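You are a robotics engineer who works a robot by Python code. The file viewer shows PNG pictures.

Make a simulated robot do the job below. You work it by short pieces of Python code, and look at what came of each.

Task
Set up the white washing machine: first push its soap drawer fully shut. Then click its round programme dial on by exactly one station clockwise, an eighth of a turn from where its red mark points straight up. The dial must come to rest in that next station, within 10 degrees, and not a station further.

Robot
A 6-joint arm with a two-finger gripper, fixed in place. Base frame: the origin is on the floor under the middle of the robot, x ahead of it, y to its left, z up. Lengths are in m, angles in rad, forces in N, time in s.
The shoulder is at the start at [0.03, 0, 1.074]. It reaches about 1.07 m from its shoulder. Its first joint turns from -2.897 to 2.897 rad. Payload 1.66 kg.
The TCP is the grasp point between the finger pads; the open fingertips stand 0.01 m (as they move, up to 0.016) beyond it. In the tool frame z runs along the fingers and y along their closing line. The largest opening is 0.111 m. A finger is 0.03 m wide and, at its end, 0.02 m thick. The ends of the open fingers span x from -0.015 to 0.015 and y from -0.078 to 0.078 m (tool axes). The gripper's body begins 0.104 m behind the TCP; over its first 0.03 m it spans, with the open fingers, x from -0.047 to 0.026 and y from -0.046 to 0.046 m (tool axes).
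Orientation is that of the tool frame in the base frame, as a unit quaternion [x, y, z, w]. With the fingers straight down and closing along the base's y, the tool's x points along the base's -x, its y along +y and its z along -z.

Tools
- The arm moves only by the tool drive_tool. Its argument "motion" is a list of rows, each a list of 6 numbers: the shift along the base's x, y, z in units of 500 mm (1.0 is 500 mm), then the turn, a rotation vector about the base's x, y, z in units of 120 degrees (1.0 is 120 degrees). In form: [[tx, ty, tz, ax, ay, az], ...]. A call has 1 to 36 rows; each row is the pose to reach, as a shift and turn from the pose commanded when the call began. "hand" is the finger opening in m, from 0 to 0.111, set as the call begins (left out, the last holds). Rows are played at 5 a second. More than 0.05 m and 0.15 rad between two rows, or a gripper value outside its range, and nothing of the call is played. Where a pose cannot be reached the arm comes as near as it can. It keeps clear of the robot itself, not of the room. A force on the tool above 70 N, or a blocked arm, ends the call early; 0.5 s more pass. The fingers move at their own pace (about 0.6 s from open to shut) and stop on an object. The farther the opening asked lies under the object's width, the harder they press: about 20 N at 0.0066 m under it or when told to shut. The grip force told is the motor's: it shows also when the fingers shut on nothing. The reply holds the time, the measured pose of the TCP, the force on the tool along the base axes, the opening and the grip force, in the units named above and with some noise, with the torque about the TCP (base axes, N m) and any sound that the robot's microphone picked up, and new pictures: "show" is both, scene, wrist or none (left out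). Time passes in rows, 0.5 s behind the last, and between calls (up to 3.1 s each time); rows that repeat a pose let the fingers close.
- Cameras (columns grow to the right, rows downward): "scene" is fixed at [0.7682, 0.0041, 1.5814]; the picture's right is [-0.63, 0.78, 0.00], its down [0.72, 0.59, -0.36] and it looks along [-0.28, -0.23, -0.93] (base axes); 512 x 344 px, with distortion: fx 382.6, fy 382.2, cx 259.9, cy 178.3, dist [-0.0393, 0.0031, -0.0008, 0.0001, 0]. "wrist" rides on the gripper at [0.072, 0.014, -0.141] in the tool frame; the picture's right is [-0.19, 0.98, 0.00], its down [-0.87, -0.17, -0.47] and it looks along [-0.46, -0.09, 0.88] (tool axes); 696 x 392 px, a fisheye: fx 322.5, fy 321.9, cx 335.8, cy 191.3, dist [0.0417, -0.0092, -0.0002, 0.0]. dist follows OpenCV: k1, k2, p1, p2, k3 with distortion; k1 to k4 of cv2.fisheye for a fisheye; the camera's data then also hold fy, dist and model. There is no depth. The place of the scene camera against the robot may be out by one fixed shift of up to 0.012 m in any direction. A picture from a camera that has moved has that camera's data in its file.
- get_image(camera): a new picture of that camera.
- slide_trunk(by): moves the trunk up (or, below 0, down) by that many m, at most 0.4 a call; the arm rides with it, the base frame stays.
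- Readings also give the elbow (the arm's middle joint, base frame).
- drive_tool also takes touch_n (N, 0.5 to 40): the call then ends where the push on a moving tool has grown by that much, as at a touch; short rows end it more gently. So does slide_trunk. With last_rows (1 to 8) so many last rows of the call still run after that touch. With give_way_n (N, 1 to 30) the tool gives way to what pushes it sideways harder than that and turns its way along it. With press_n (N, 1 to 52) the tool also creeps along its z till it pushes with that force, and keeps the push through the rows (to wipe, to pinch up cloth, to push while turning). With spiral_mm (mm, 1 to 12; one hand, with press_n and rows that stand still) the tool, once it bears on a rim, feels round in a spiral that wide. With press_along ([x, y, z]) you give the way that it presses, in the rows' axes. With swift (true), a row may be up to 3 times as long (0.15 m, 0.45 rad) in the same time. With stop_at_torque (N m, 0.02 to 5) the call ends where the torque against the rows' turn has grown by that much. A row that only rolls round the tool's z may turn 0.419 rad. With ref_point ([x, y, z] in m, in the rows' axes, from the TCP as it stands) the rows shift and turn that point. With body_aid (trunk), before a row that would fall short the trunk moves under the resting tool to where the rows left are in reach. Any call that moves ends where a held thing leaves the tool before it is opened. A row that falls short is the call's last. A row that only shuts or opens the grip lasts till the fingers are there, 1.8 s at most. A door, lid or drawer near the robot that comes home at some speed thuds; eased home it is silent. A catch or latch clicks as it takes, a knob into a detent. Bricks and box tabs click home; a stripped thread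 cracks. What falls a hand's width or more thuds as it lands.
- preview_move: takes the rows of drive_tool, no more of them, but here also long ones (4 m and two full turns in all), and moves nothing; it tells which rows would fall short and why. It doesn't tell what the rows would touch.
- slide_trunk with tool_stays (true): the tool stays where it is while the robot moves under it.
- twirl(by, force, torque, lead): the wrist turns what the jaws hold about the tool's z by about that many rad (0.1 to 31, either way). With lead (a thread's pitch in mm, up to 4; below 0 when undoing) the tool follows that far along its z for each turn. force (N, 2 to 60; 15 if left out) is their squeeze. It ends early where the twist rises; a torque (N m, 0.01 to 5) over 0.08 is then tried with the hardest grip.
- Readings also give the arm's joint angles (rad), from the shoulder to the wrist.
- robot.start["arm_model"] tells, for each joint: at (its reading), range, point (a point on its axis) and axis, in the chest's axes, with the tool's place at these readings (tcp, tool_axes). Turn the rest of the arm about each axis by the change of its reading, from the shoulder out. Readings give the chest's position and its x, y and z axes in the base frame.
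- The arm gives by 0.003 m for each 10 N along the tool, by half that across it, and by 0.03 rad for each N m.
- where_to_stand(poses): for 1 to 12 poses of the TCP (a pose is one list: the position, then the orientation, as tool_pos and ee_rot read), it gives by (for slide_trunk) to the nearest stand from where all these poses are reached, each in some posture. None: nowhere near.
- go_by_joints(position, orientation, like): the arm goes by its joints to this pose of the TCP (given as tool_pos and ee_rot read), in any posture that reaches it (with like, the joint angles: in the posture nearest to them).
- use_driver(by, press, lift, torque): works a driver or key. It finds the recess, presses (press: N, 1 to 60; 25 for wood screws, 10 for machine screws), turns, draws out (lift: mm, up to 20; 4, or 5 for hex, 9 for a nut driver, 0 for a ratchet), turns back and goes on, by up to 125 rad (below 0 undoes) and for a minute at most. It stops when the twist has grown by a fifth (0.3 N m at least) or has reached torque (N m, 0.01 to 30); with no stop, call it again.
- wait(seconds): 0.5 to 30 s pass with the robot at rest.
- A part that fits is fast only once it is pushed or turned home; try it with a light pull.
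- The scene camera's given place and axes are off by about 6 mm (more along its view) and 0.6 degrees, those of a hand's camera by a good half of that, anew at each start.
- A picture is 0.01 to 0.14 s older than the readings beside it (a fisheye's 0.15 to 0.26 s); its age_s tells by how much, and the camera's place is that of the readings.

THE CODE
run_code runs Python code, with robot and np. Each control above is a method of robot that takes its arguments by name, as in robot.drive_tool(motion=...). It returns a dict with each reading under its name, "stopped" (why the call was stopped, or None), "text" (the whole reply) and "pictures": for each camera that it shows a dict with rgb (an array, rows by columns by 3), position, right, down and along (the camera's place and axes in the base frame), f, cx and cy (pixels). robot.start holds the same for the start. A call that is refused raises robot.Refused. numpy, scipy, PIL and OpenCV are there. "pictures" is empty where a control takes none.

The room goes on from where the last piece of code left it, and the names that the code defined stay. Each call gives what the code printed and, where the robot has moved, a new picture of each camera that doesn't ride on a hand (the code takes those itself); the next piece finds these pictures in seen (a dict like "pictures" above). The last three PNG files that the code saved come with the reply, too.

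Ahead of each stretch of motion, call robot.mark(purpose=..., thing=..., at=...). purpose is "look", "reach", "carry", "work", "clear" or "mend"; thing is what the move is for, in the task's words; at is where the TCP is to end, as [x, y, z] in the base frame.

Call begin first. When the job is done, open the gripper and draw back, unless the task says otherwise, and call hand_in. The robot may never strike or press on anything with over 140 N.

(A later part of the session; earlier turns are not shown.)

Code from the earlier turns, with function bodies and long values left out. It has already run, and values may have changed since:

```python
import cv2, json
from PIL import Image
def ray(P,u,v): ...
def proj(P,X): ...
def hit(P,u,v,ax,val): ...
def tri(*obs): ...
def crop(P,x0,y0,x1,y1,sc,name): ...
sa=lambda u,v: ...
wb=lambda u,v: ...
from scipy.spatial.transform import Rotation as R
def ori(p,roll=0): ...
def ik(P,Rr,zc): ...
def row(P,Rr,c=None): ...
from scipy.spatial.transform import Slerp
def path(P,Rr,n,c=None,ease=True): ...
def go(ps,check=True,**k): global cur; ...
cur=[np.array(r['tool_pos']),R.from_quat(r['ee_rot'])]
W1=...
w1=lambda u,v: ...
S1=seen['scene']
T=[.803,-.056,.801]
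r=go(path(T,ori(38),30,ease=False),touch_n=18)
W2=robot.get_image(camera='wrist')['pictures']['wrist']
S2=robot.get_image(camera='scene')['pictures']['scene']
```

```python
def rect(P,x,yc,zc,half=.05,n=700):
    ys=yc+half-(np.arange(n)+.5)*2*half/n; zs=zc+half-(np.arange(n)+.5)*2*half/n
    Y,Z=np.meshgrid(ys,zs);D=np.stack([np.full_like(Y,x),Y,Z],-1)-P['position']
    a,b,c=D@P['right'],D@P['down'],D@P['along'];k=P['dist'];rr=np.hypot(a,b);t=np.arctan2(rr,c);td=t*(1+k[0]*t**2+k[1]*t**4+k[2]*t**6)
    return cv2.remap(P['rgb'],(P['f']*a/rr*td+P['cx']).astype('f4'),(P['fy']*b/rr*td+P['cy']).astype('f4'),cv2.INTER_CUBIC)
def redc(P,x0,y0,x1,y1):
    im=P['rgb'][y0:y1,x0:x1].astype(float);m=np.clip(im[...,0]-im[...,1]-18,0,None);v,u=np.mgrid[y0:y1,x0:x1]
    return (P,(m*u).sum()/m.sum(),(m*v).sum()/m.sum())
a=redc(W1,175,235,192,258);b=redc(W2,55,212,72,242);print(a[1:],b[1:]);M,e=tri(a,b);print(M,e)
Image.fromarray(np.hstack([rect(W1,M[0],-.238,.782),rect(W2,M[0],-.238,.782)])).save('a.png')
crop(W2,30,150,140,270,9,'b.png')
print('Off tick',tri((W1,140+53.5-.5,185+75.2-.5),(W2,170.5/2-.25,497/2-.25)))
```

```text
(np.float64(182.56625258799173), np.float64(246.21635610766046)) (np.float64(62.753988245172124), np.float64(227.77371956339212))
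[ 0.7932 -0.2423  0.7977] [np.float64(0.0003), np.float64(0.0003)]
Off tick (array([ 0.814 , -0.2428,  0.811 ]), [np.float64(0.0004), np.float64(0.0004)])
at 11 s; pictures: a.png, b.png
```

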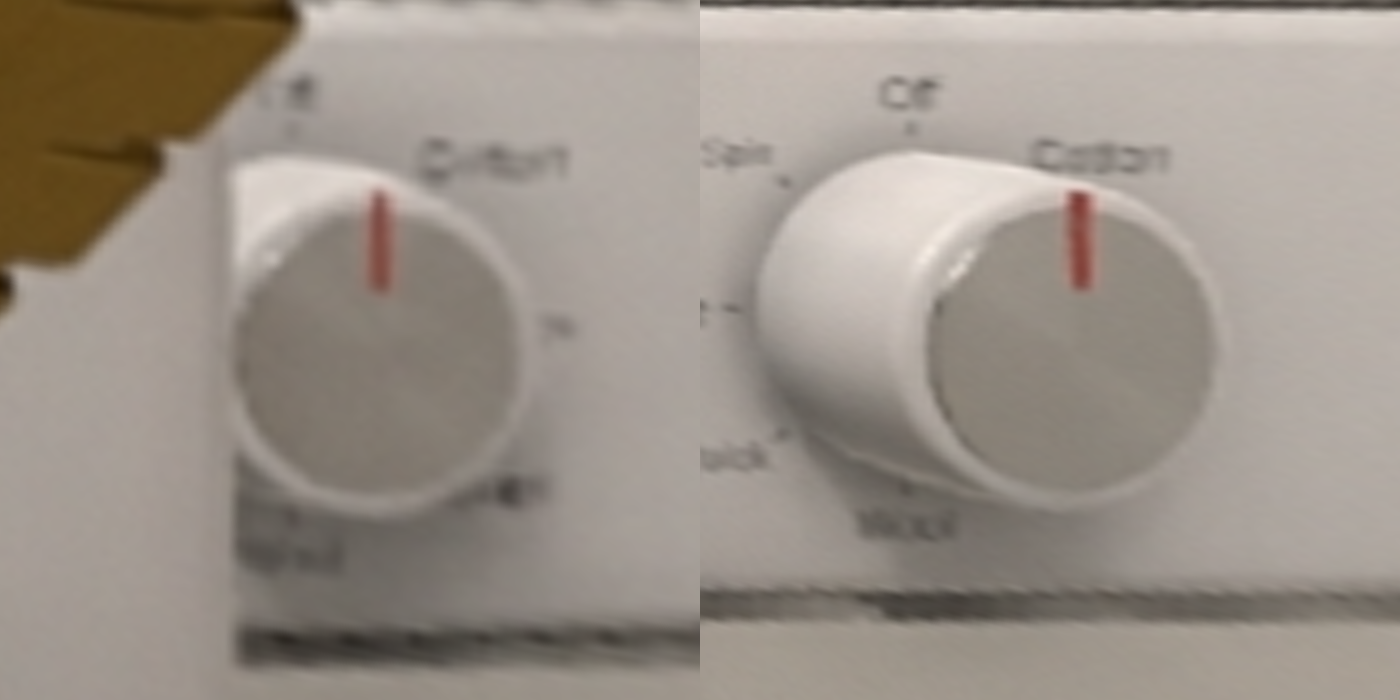

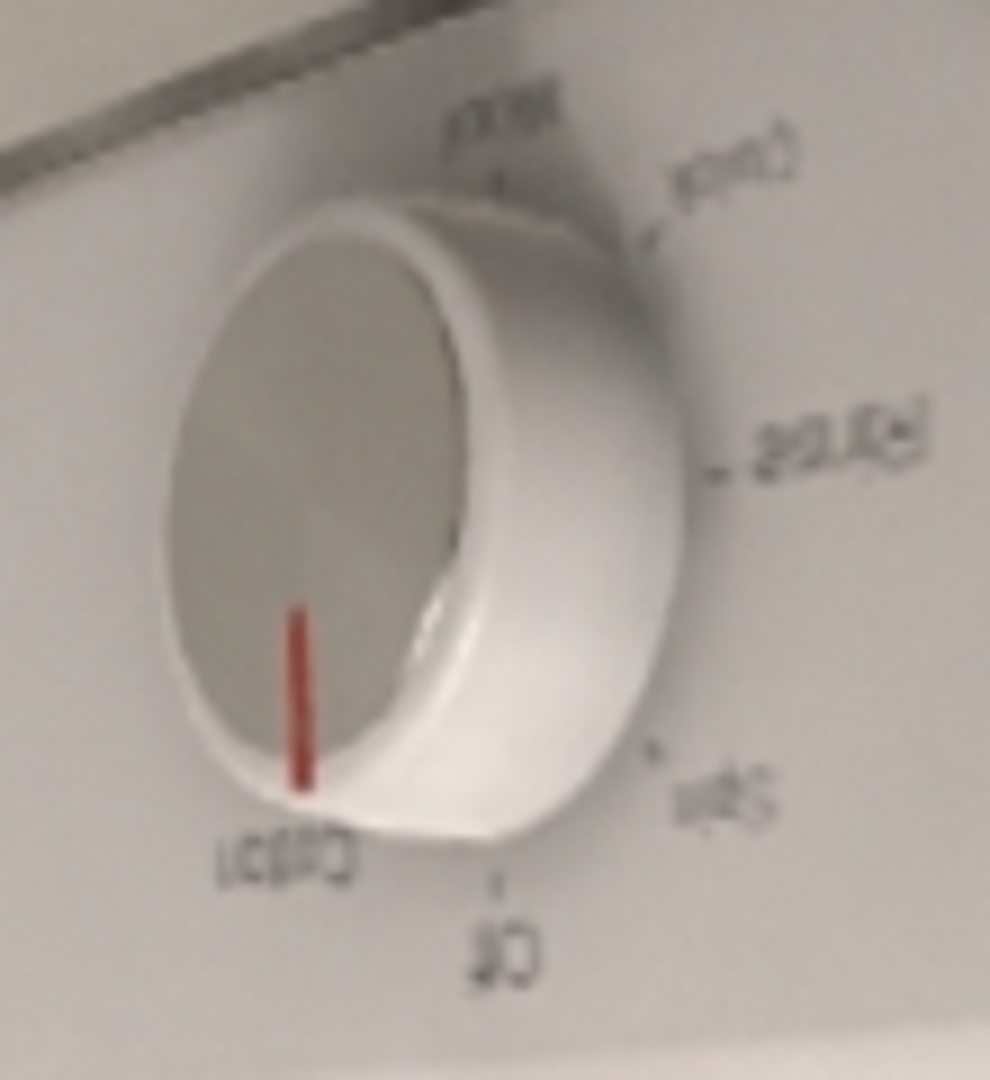

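```python
T=np.array([.764,-.242,.784])
B=[cur[0].copy(),np.array([.725,-.056,.808]),np.array([.745,-.19,.795]),T]
ps=[];n=12
for i in range(1,n+1):
    t=i/n;t=.6*t+.4*(3*t*t-2*t**3)
    P=(1-t)**3*B[0]+3*t*(1-t)**2*B[1]+3*t*t*(1-t)*B[2]+t**3*B[3]
    ps.append((P,ori(38-33*t**1.3)));print(P.round(3),ik(*ps[-1],1.0096))
robot.mark(purpose='reach',thing='programme dial',at=[.795,-.242,.782])
r=go(ps,hand=.07)
if r:
    W3=robot.get_image(camera='wrist')['pictures']['wrist']
    S3=robot.get_image(camera='scene')['pictures']['scene']
    Image.fromarray(W3['rgb']).resize((1392,784),Image.BICUBIC).save('w.png')
    crop(S3,120,190,320,344,7,'a.png')
```

```text
[ 0.79  -0.057  0.802] [0.874 2.604]
[ 0.777 -0.062  0.803] [0.863 2.649]
[ 0.766 -0.072  0.803] [0.861 2.698]
[ 0.756 -0.087  0.802] [0.872 2.748]
[ 0.75  -0.107  0.801] [0.897 2.793]
[ 0.747 -0.13   0.799] [0.934 2.831]
[ 0.747 -0.154  0.797] [0.98  2.858]
[ 0.749 -0.178  0.794] [1.031 2.874]
[ 0.753 -0.2    0.791] [1.084 2.881]
[ 0.757 -0.218  0.788] [1.135 2.882]
[ 0.761 -0.232  0.786] [1.18  2.879]
[ 0.764 -0.242  0.784] [1.217 2.876]
clock: 13.9
tool_pos: [0.7628, -0.2409, 0.7832]
ee_rot: [-0.001, 0.736, 0.001, 0.677]
contact_force: [-0.2, 0.5, 0.1]
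ft_torque: [0.01, 0.03, 0.0]
gripper_width: 0.0705
finger_force: 0.9
joint angles: [0.464, 1.22, 0.0, 2.88, 1.386, 0.473, -1.407]
elbow: [0.345, -0.1566, 1.1382]
joints allow a turn about the tool's z of: [4.363, -1.571]
trunk travel left (down, up): [-0.007, 0.583]
chest position: [-0.0005, 0.0007, 1.0095]
chest axes: [[1.0, 0.0, 0.0], [0.0, 1.0, 0.0], [0.0, 0.0, 1.0]]
at 14 s; pictures: scene, w.png, a.png
```

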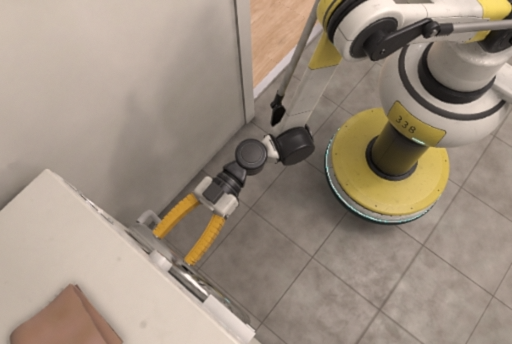

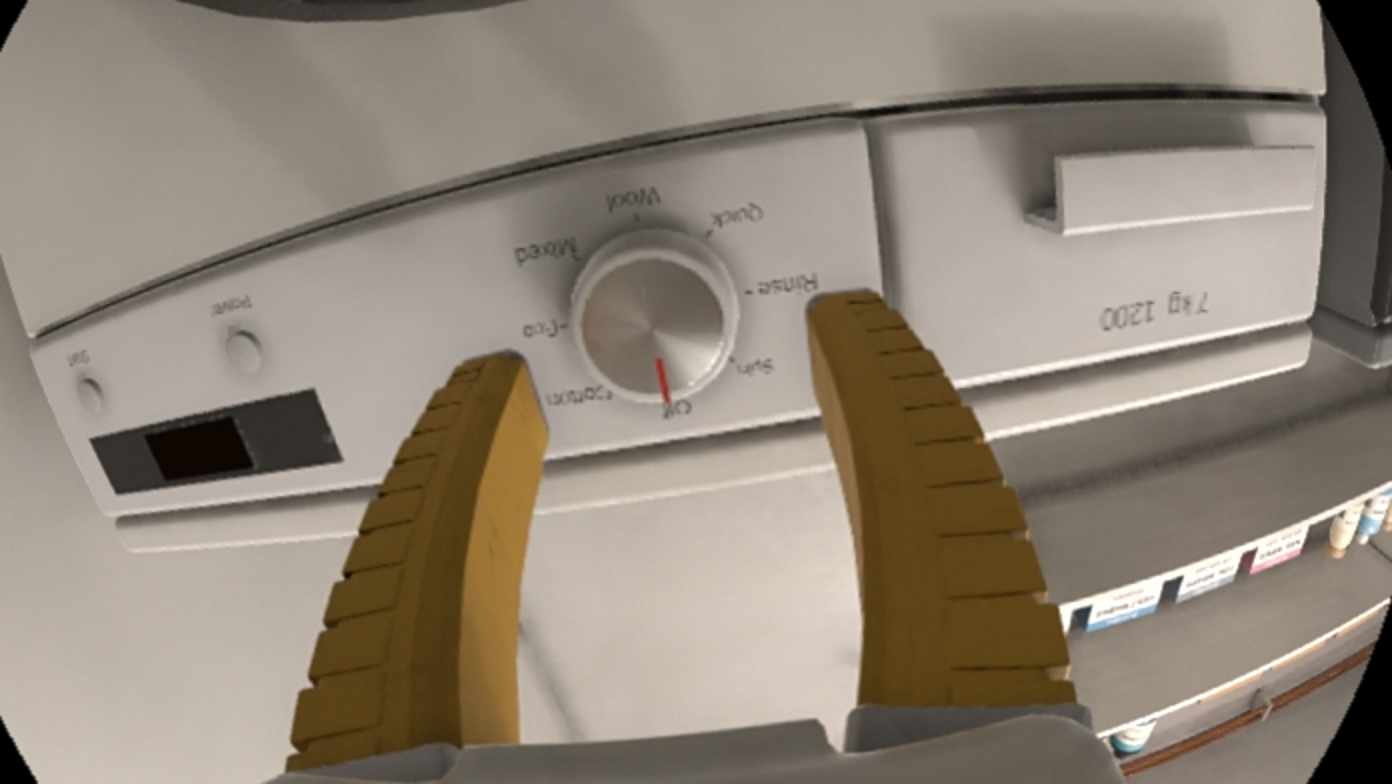

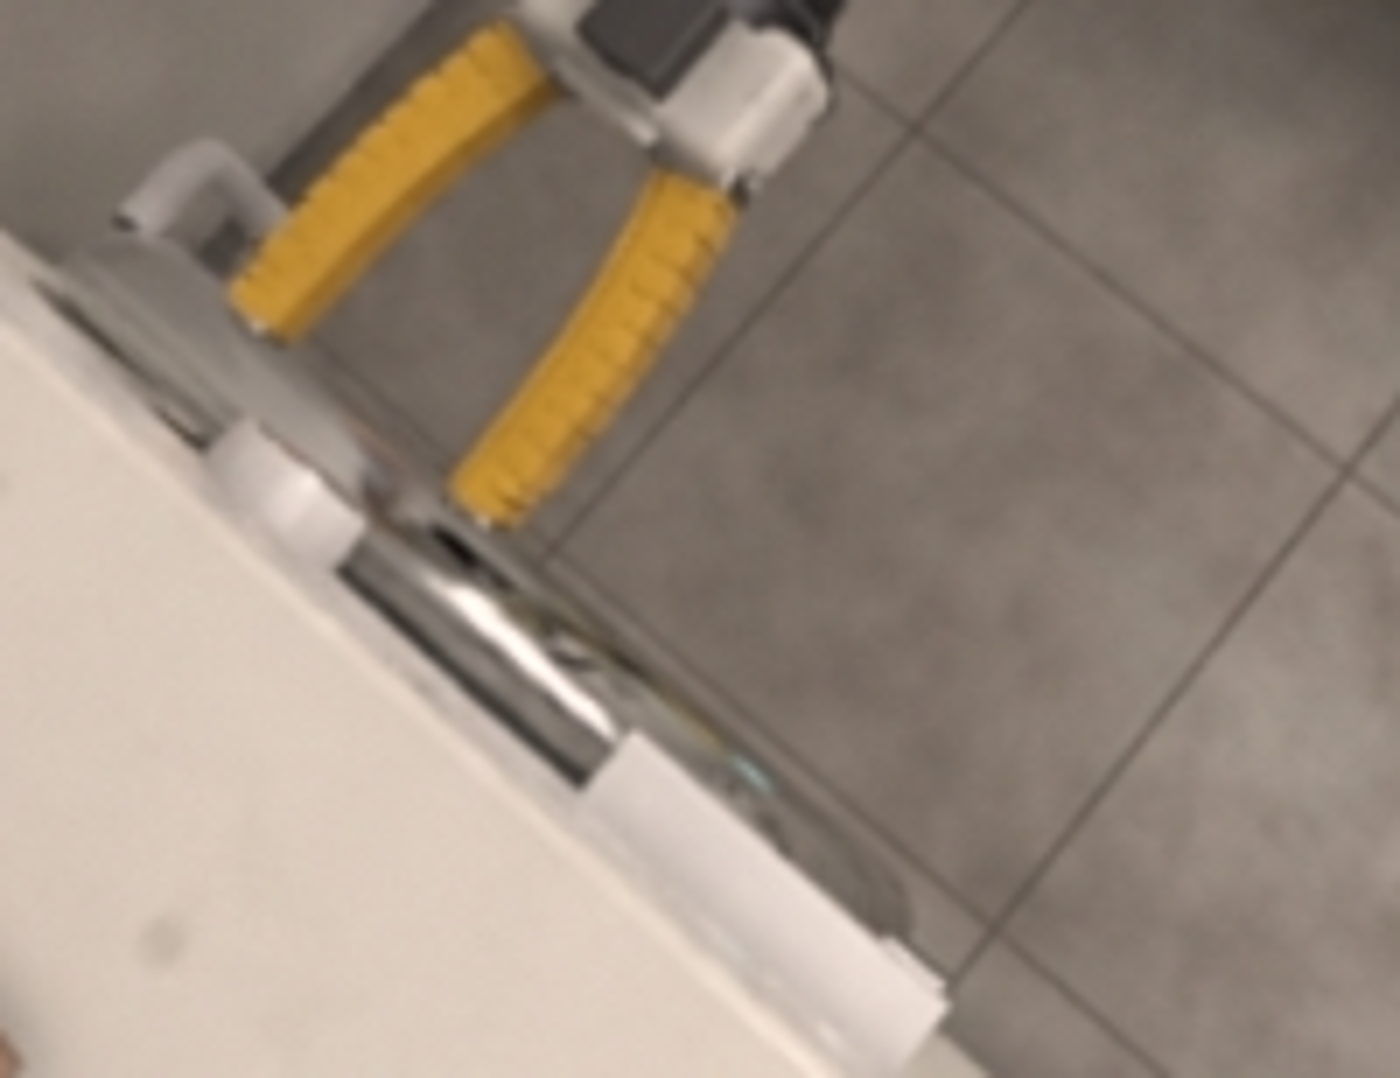

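```python
c=redc(W3,326,176,338,204);print(c[1:]);print(tri(a,b,c),tri(b,c),tri(a,c))
M=tri(a,b,c)[0]
Image.fromarray(np.hstack([rect(W3,M[0],-.242,.782),rect(W3,.814,-.242,.782)])).save('a.png')
Image.fromarray(np.hstack([rect(W2,.814,-.15,.782,.07),rect(W3,.814,-.15,.782,.07)])).save('b.png')
# camera check against the shut fingers' seam (W1) and the open fingertips (W3)
def intool(P,pos,q,u,v,z):
    o,d=ray(P,u,v);Ri=R.from_quat(q).inv();o=Ri.apply(o-pos);d=Ri.apply(d);return (o+d*(z-o[2])/d[2]).round(4)
for uv in[(662,340),(676,415)]: print(intool(W1,[0.6451,-0.0573,0.805],[0,.918,-.002,.397],*w1(*uv)[1:],.006))
for uv in[(523,355),(549,430),(808,305),(816,395)]: print(intool(W3,r['tool_pos'],r['ee_rot'],*w1(*uv)[1:],.013))
```

```text
(np.float64(330.91828033398474), np.float64(189.34766388346065))
(array([ 0.7963, -0.2459,  0.7973]), [np.float64(0.0014), np.float64(0.0004), np.float64(0.001)]) (array([ 0.7961, -0.2466,  0.7975]), [np.float64(0.0003), np.float64(0.0003)]) (array([ 0.7972, -0.2461,  0.7974]), [np.float64(0.0012), np.float64(0.0012)])
[0.008  0.0004 0.006 ]
[-0.0141 -0.0003  0.006 ]
[ 0.0066 -0.0388  0.013 ]
[-0.0175 -0.0385  0.013 ]
[0.0065 0.037  0.013 ]
[-0.0204  0.0367  0.013 ]
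at 14 s; pictures: a.png, b.png
```

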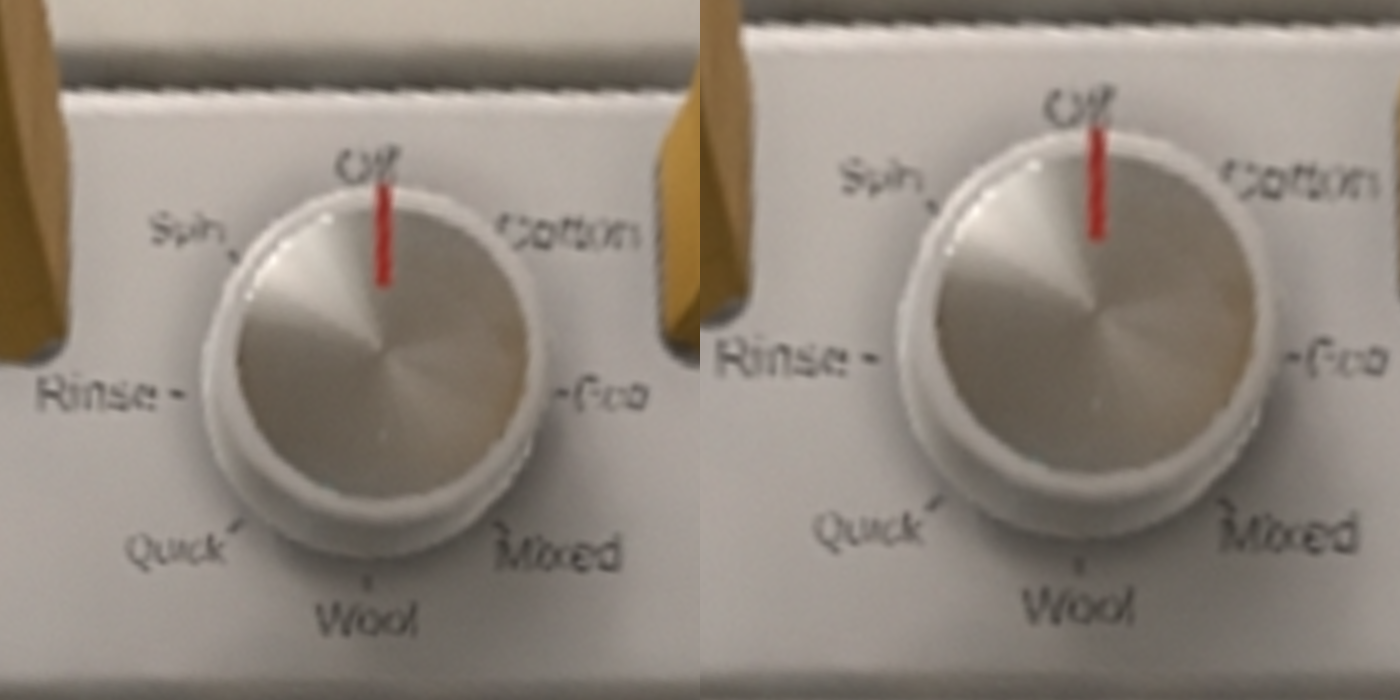

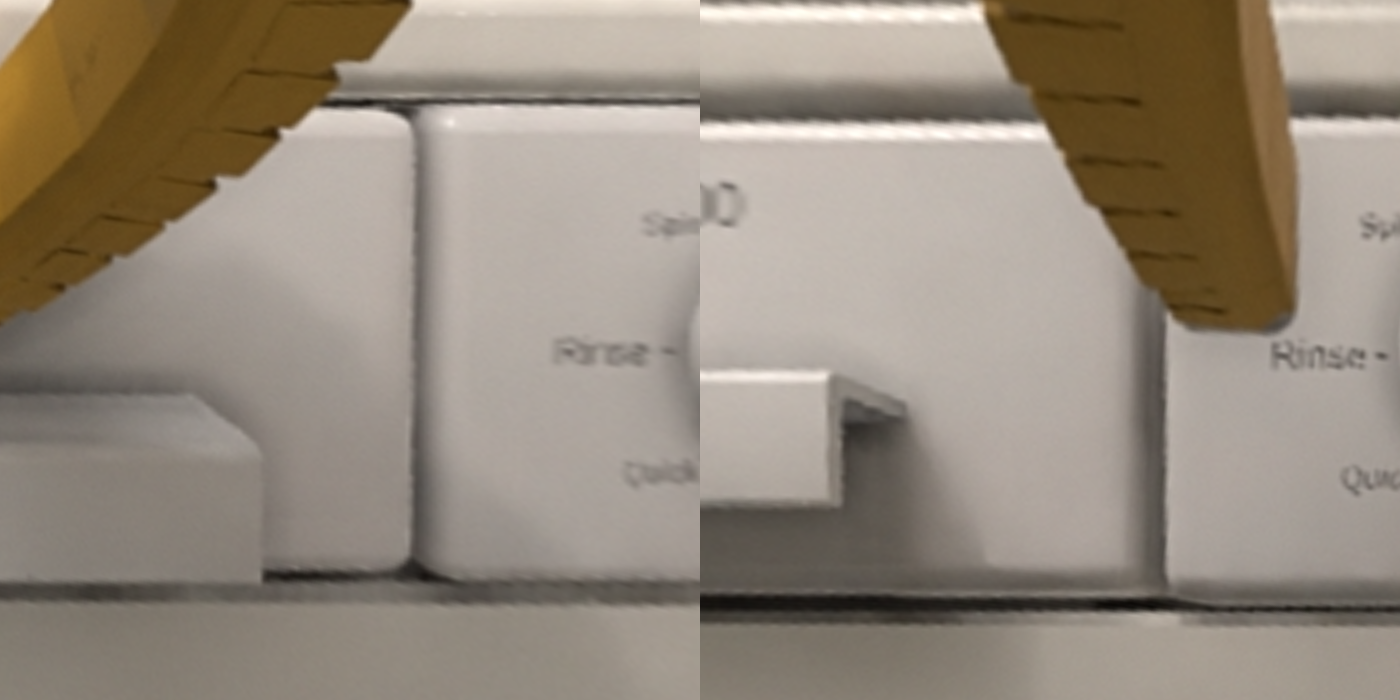

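```python
G=np.array([.798,-.246,.782])
robot.mark(purpose='reach',thing='programme dial',at=list(map(float,G)))
print(robot.preview_move(motion=[row(G,ori(0,k)) for k in (0,15,30,47)])['text'])
r=go(path(G,ori(0),6),touch_n=6)
if r and not r['stopped']:
    r=go([tuple(cur)],hand=.039)
W4=robot.get_image(camera='wrist')['pictures']['wrist']
S4=robot.get_image(camera='scene')['pictures']['scene']
Image.fromarray(W4['rgb']).resize((1392,784),Image.BICUBIC).save('w.png')
crop(S4,130,220,220,290,10,'a.png')
Image.fromarray(rect(W4,.7963,-.246,.782)).save('b.png')
```

```text
every row is in reach
clock: 15.7
tool_pos: [0.7984, -0.2461, 0.7839]
ee_rot: [-0.001, 0.708, -0.002, 0.706]
contact_force: [-0.2, -1.1, -1.3]
ft_torque: [0.02, -0.05, -0.02]
gripper_width: 0.0705
finger_force: 1.0
joint angles: [0.442, 1.3, 0.0, 2.81, 1.566, 0.436, -1.571]
elbow: [0.3557, -0.1523, 1.1087]
joints allow a turn about the tool's z of: [4.538, -1.396]
trunk travel left (down, up): [-0.007, 0.583]
chest position: [-0.0004, 0.0006, 1.0095]
chest axes: [[1.0, 0.0, -0.0001], [0.0, 1.0, 0.0001], [0.0001, -0.0001, 1.0]]
clock: 16.4
tool_pos: [0.7985, -0.2441, 0.7833]
ee_rot: [0.0, 0.708, -0.002, 0.706]
contact_force: [-2.0, 3.3, -0.9]
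mean force: [-1.4, 1.3, -0.09]
ft_torque: [-0.02, 0.03, -0.03]
gripper_width: 0.0472
finger_force: 16.2
joint angles: [0.44, 1.299, 0.0, 2.813, 1.564, 0.436, -1.567]
elbow: [0.3557, -0.1523, 1.1087]
joints allow a turn about the tool's z of: [4.538, -1.396]
trunk travel left (down, up): [-0.007, 0.583]
chest position: [-0.0006, 0.0009, 1.0095]
chest axes: [[1.0, 0.0, 0.0001], [0.0, 1.0, -0.0002], [-0.0001, 0.0002, 1.0]]
at 16 s; pictures: scene, w.png, a.png, b.png
```

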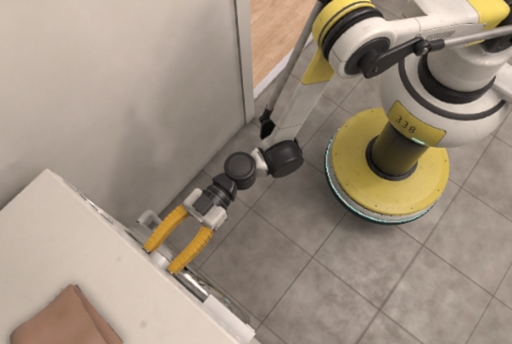

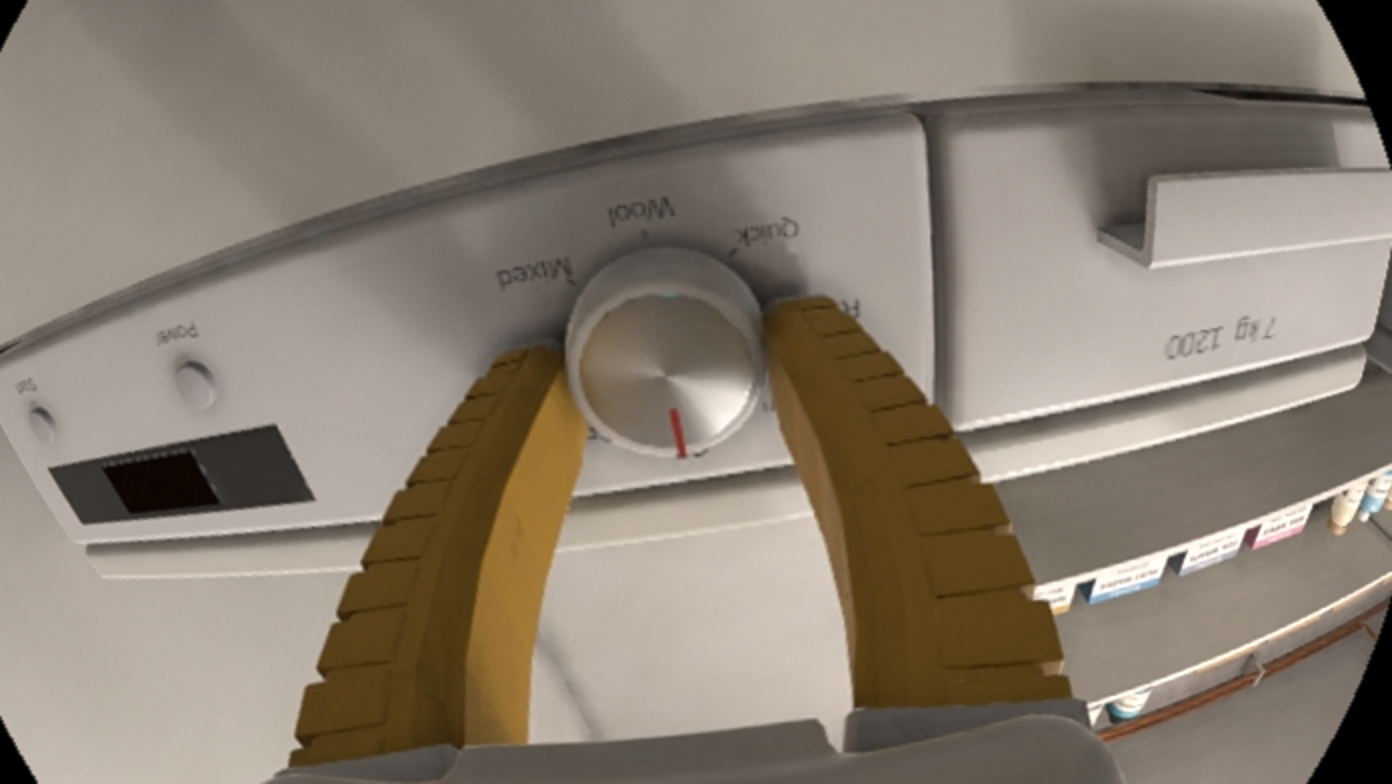

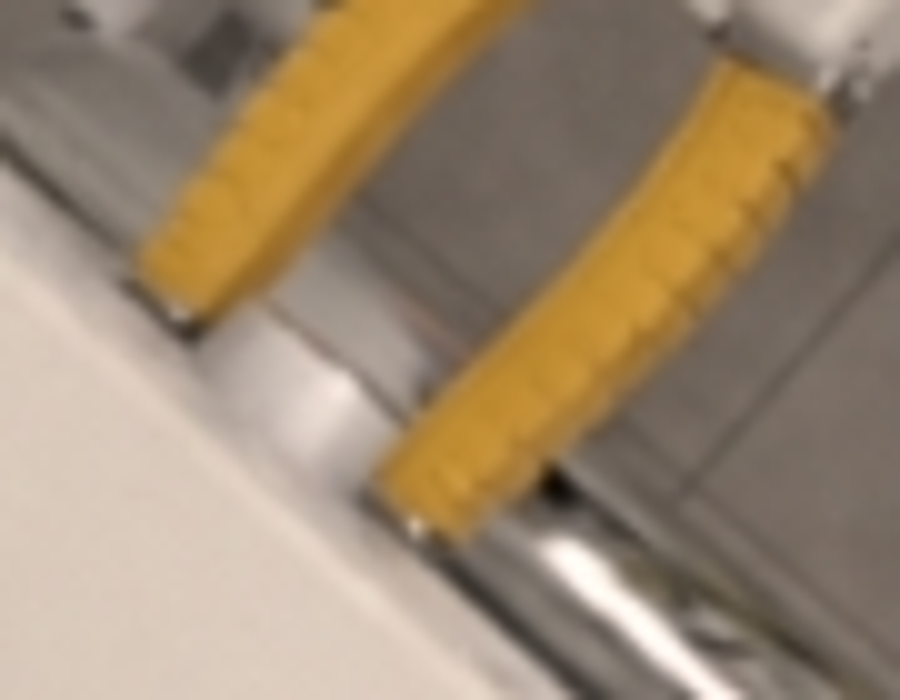

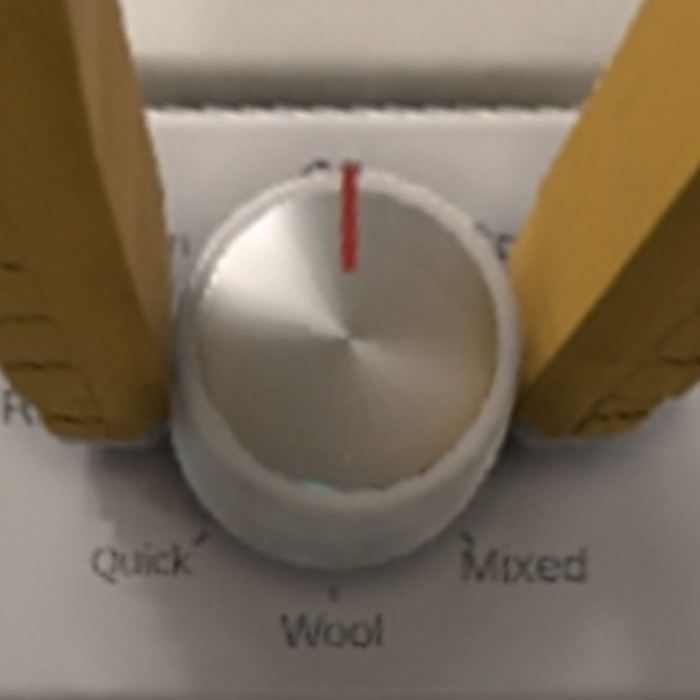

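```python
G2=np.array([.798,-.2452,.7825])
robot.mark(purpose='work',thing='programme dial',at=list(map(float,G2)))
r=go(path(G2,ori(0,45.5),9),stop_at_torque=1.0)
W5=robot.get_image(camera='wrist')['pictures']['wrist']
Image.fromarray(W5['rgb']).resize((1392,784),Image.BICUBIC).save('w.png')
def markang(P):
    im=rect(P,.7963,-.246,.782);f=im.astype(float);m=(f[...,0]-f[...,1]>50)&(abs(f[...,1]-f[...,2])<18);v,u=np.nonzero(m)
    e=np.linalg.eigh(np.cov(u,v))[1][:,1]
    if e@[u.mean()-350,v.mean()-350]<0:e=-e
    Image.fromarray(im).save('b.png');return np.degrees(np.arctan2(e[0],-e[1]))
print(markang(W4),markang(W5))
```

```text
clock: 18.6
tool_pos: [0.7968, -0.2494, 0.7819]
ee_rot: [0.276, 0.654, 0.268, 0.651]
contact_force: [-2.8, -5.6, -2.1]
ft_torque: [-0.08, 0.18, -0.16]
gripper_width: 0.0461
finger_force: 21.4
joint angles: [0.445, 1.3, 0.0, 2.812, 1.555, 0.438, -0.766]
elbow: [0.3575, -0.1565, 1.1108]
joints allow a turn about the tool's z of: [3.665, -2.094]
trunk travel left (down, up): [-0.007, 0.583]
chest position: [-0.0001, 0.0001, 1.0095]
chest axes: [[1.0, 0.0, -0.0004], [0.0, 1.0, 0.0007], [0.0004, -0.0007, 1.0]]
heard: click
0.07558133304005649 45.678146192666084
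at 19 s; pictures: scene, w.png, b.png
```

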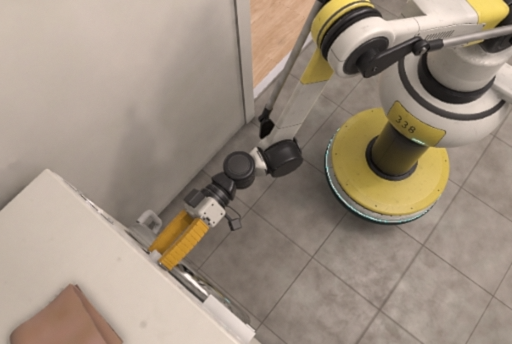

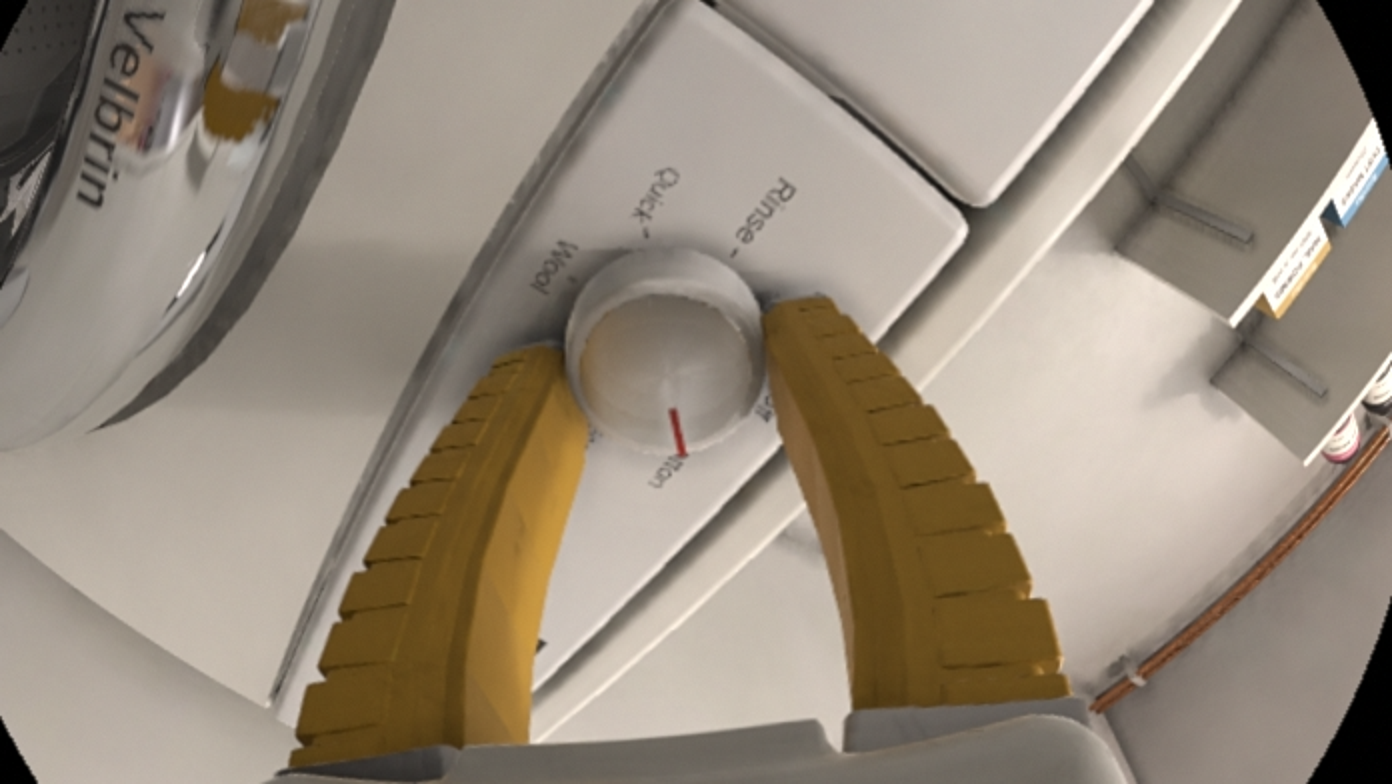

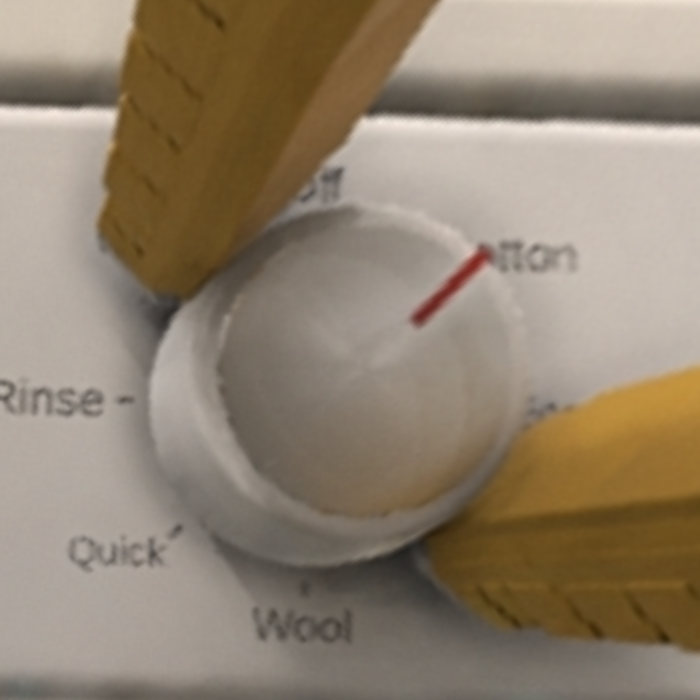

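```python
T=np.array([.68,-.245,.84])
B=[cur[0].copy(),np.array([.73,-.2452,.7825]),T]
ps=[];n=9
for i in range(1,n+1):
    t=i/n;t=.5*t+.5*(3*t*t-2*t**3)
    P=(1-t)**2*B[0]+2*t*(1-t)*B[1]+t*t*B[2]
    ps.append((P,ori(26*t**1.3)*R.from_rotvec([0,0,np.radians(45.5)])))
t=robot.preview_move(motion=[row(*p) for p in ps])['text'];print(t)
if 'every row' in t:
    robot.mark(purpose='clear',thing='programme dial',at=list(map(float,T)))
    go([tuple(cur)],hand=.08)
    r=go(ps)
    W6=robot.get_image(camera='wrist')['pictures']['wrist']
    S6=robot.get_image(camera='scene')['pictures']['scene']
    Image.fromarray(rect(W6,.817,-.24,.782,.32,1000)[300:700]).save('w.png');print(markang(W6))
    crop(S6,120,190,320,344,6,'a.png')
```

```text
every row is in reach
clock: 20.1
tool_pos: [0.7966, -0.2495, 0.7818]
ee_rot: [0.275, 0.654, 0.269, 0.651]
contact_force: [-0.1, -0.3, 0.2]
mean force: [0.01, 0.06, -0.37]
ft_torque: [0.01, 0.01, -0.01]
gripper_width: 0.0811
finger_force: 1.2
joint angles: [0.447, 1.302, 0.0, 2.812, 1.555, 0.44, -0.764]
elbow: [0.3565, -0.1535, 1.1091]
joints allow a turn about the tool's z of: [3.665, -2.094]
trunk travel left (down, up): [-0.007, 0.583]
chest position: [-0.0005, 0.0007, 1.0095]
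chest axes: [[1.0, 0.0, 0.0], [0.0, 1.0, 0.0], [0.0, 0.0, 1.0]]
clock: 22.4
tool_pos: [0.6812, -0.2456, 0.8401]
ee_rot: [0.327, 0.783, 0.203, 0.489]
contact_force: [-0.5, -0.7, -0.2]
ft_torque: [0.05, 0.03, 0.01]
gripper_width: 0.0811
finger_force: 0.5
joint angles: [0.52, 0.794, 0.0, 2.772, 0.791, 0.675, -0.124]
elbow: [0.2628, -0.1309, 1.2713]
joints allow a turn about the tool's z of: [3.142, -2.793]
trunk travel left (down, up): [-0.007, 0.583]
chest position: [-0.0003, 0.0006, 1.0095]
chest axes: [[1.0, 0.0, -0.0002], [0.0, 1.0, 0.0001], [0.0002, -0.0001, 1.0]]
45.324612882059604
at 22 s; pictures: scene, w.png, b.png, a.png
```

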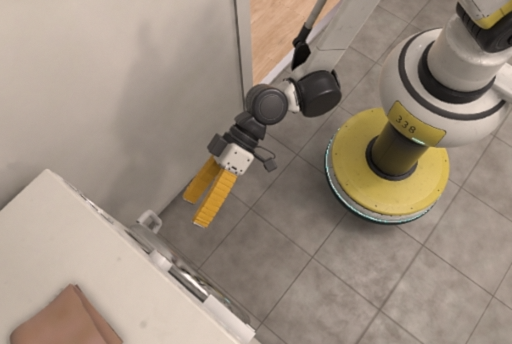

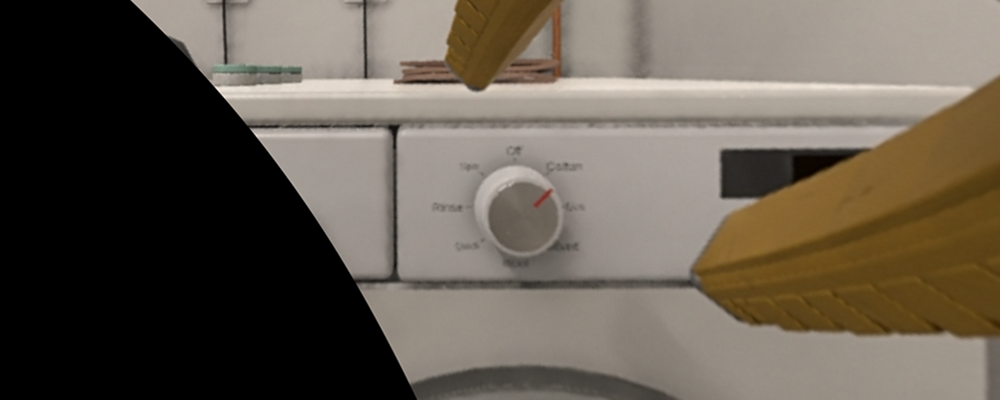

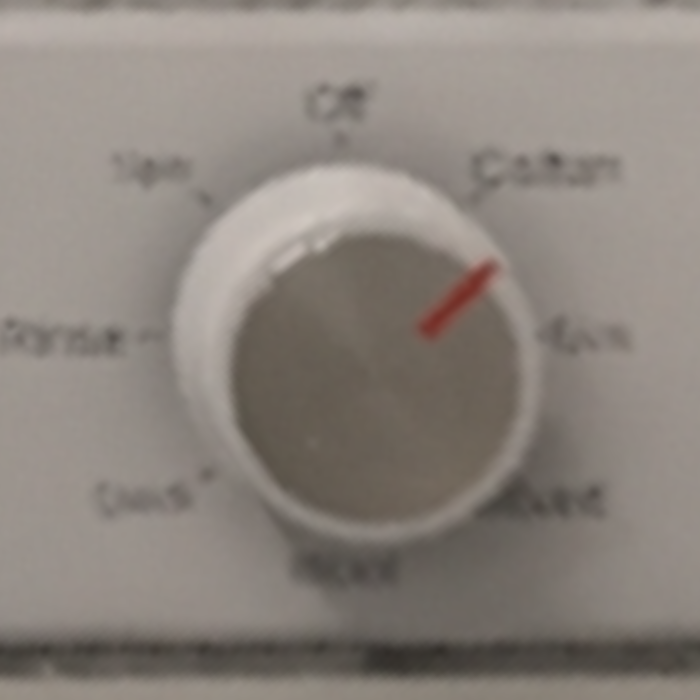

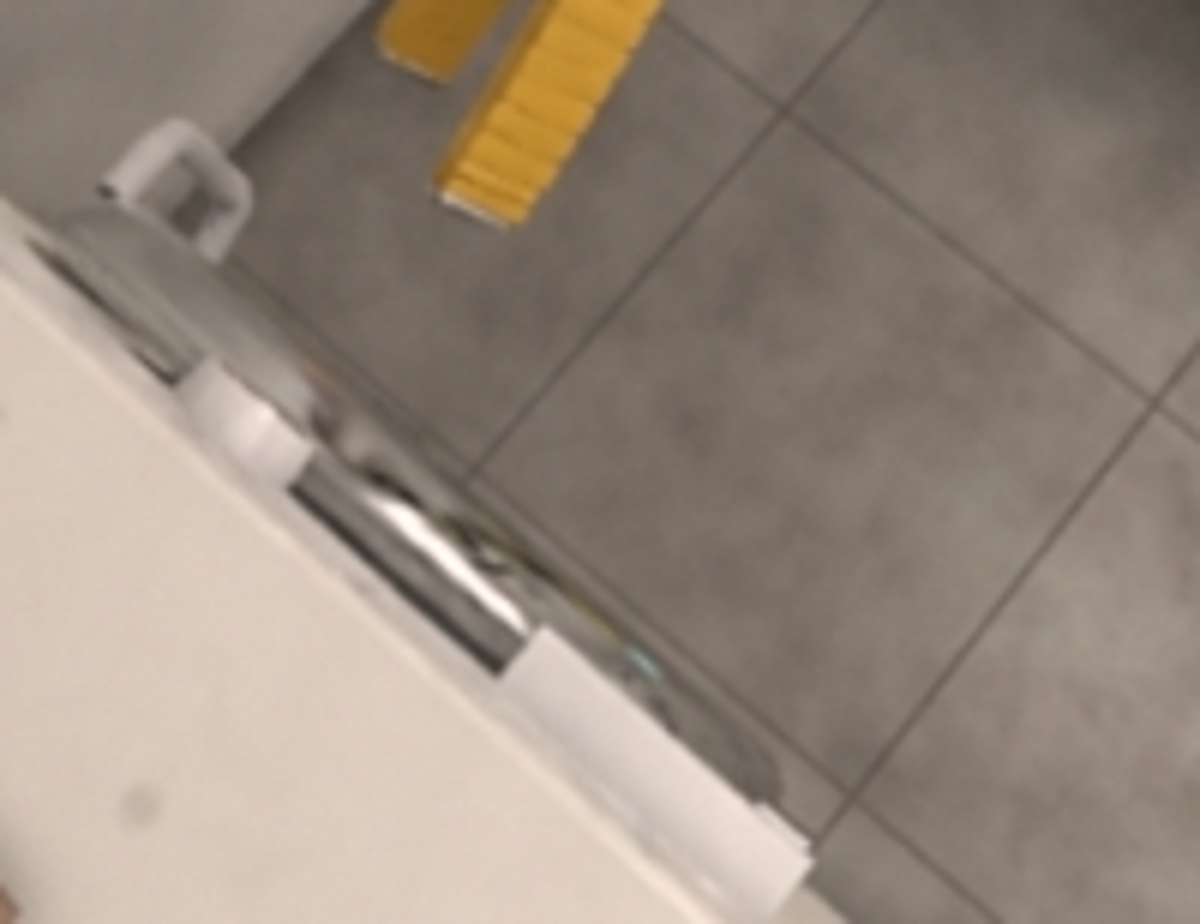

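Request:
hand_in()

```text
Handed in.
```

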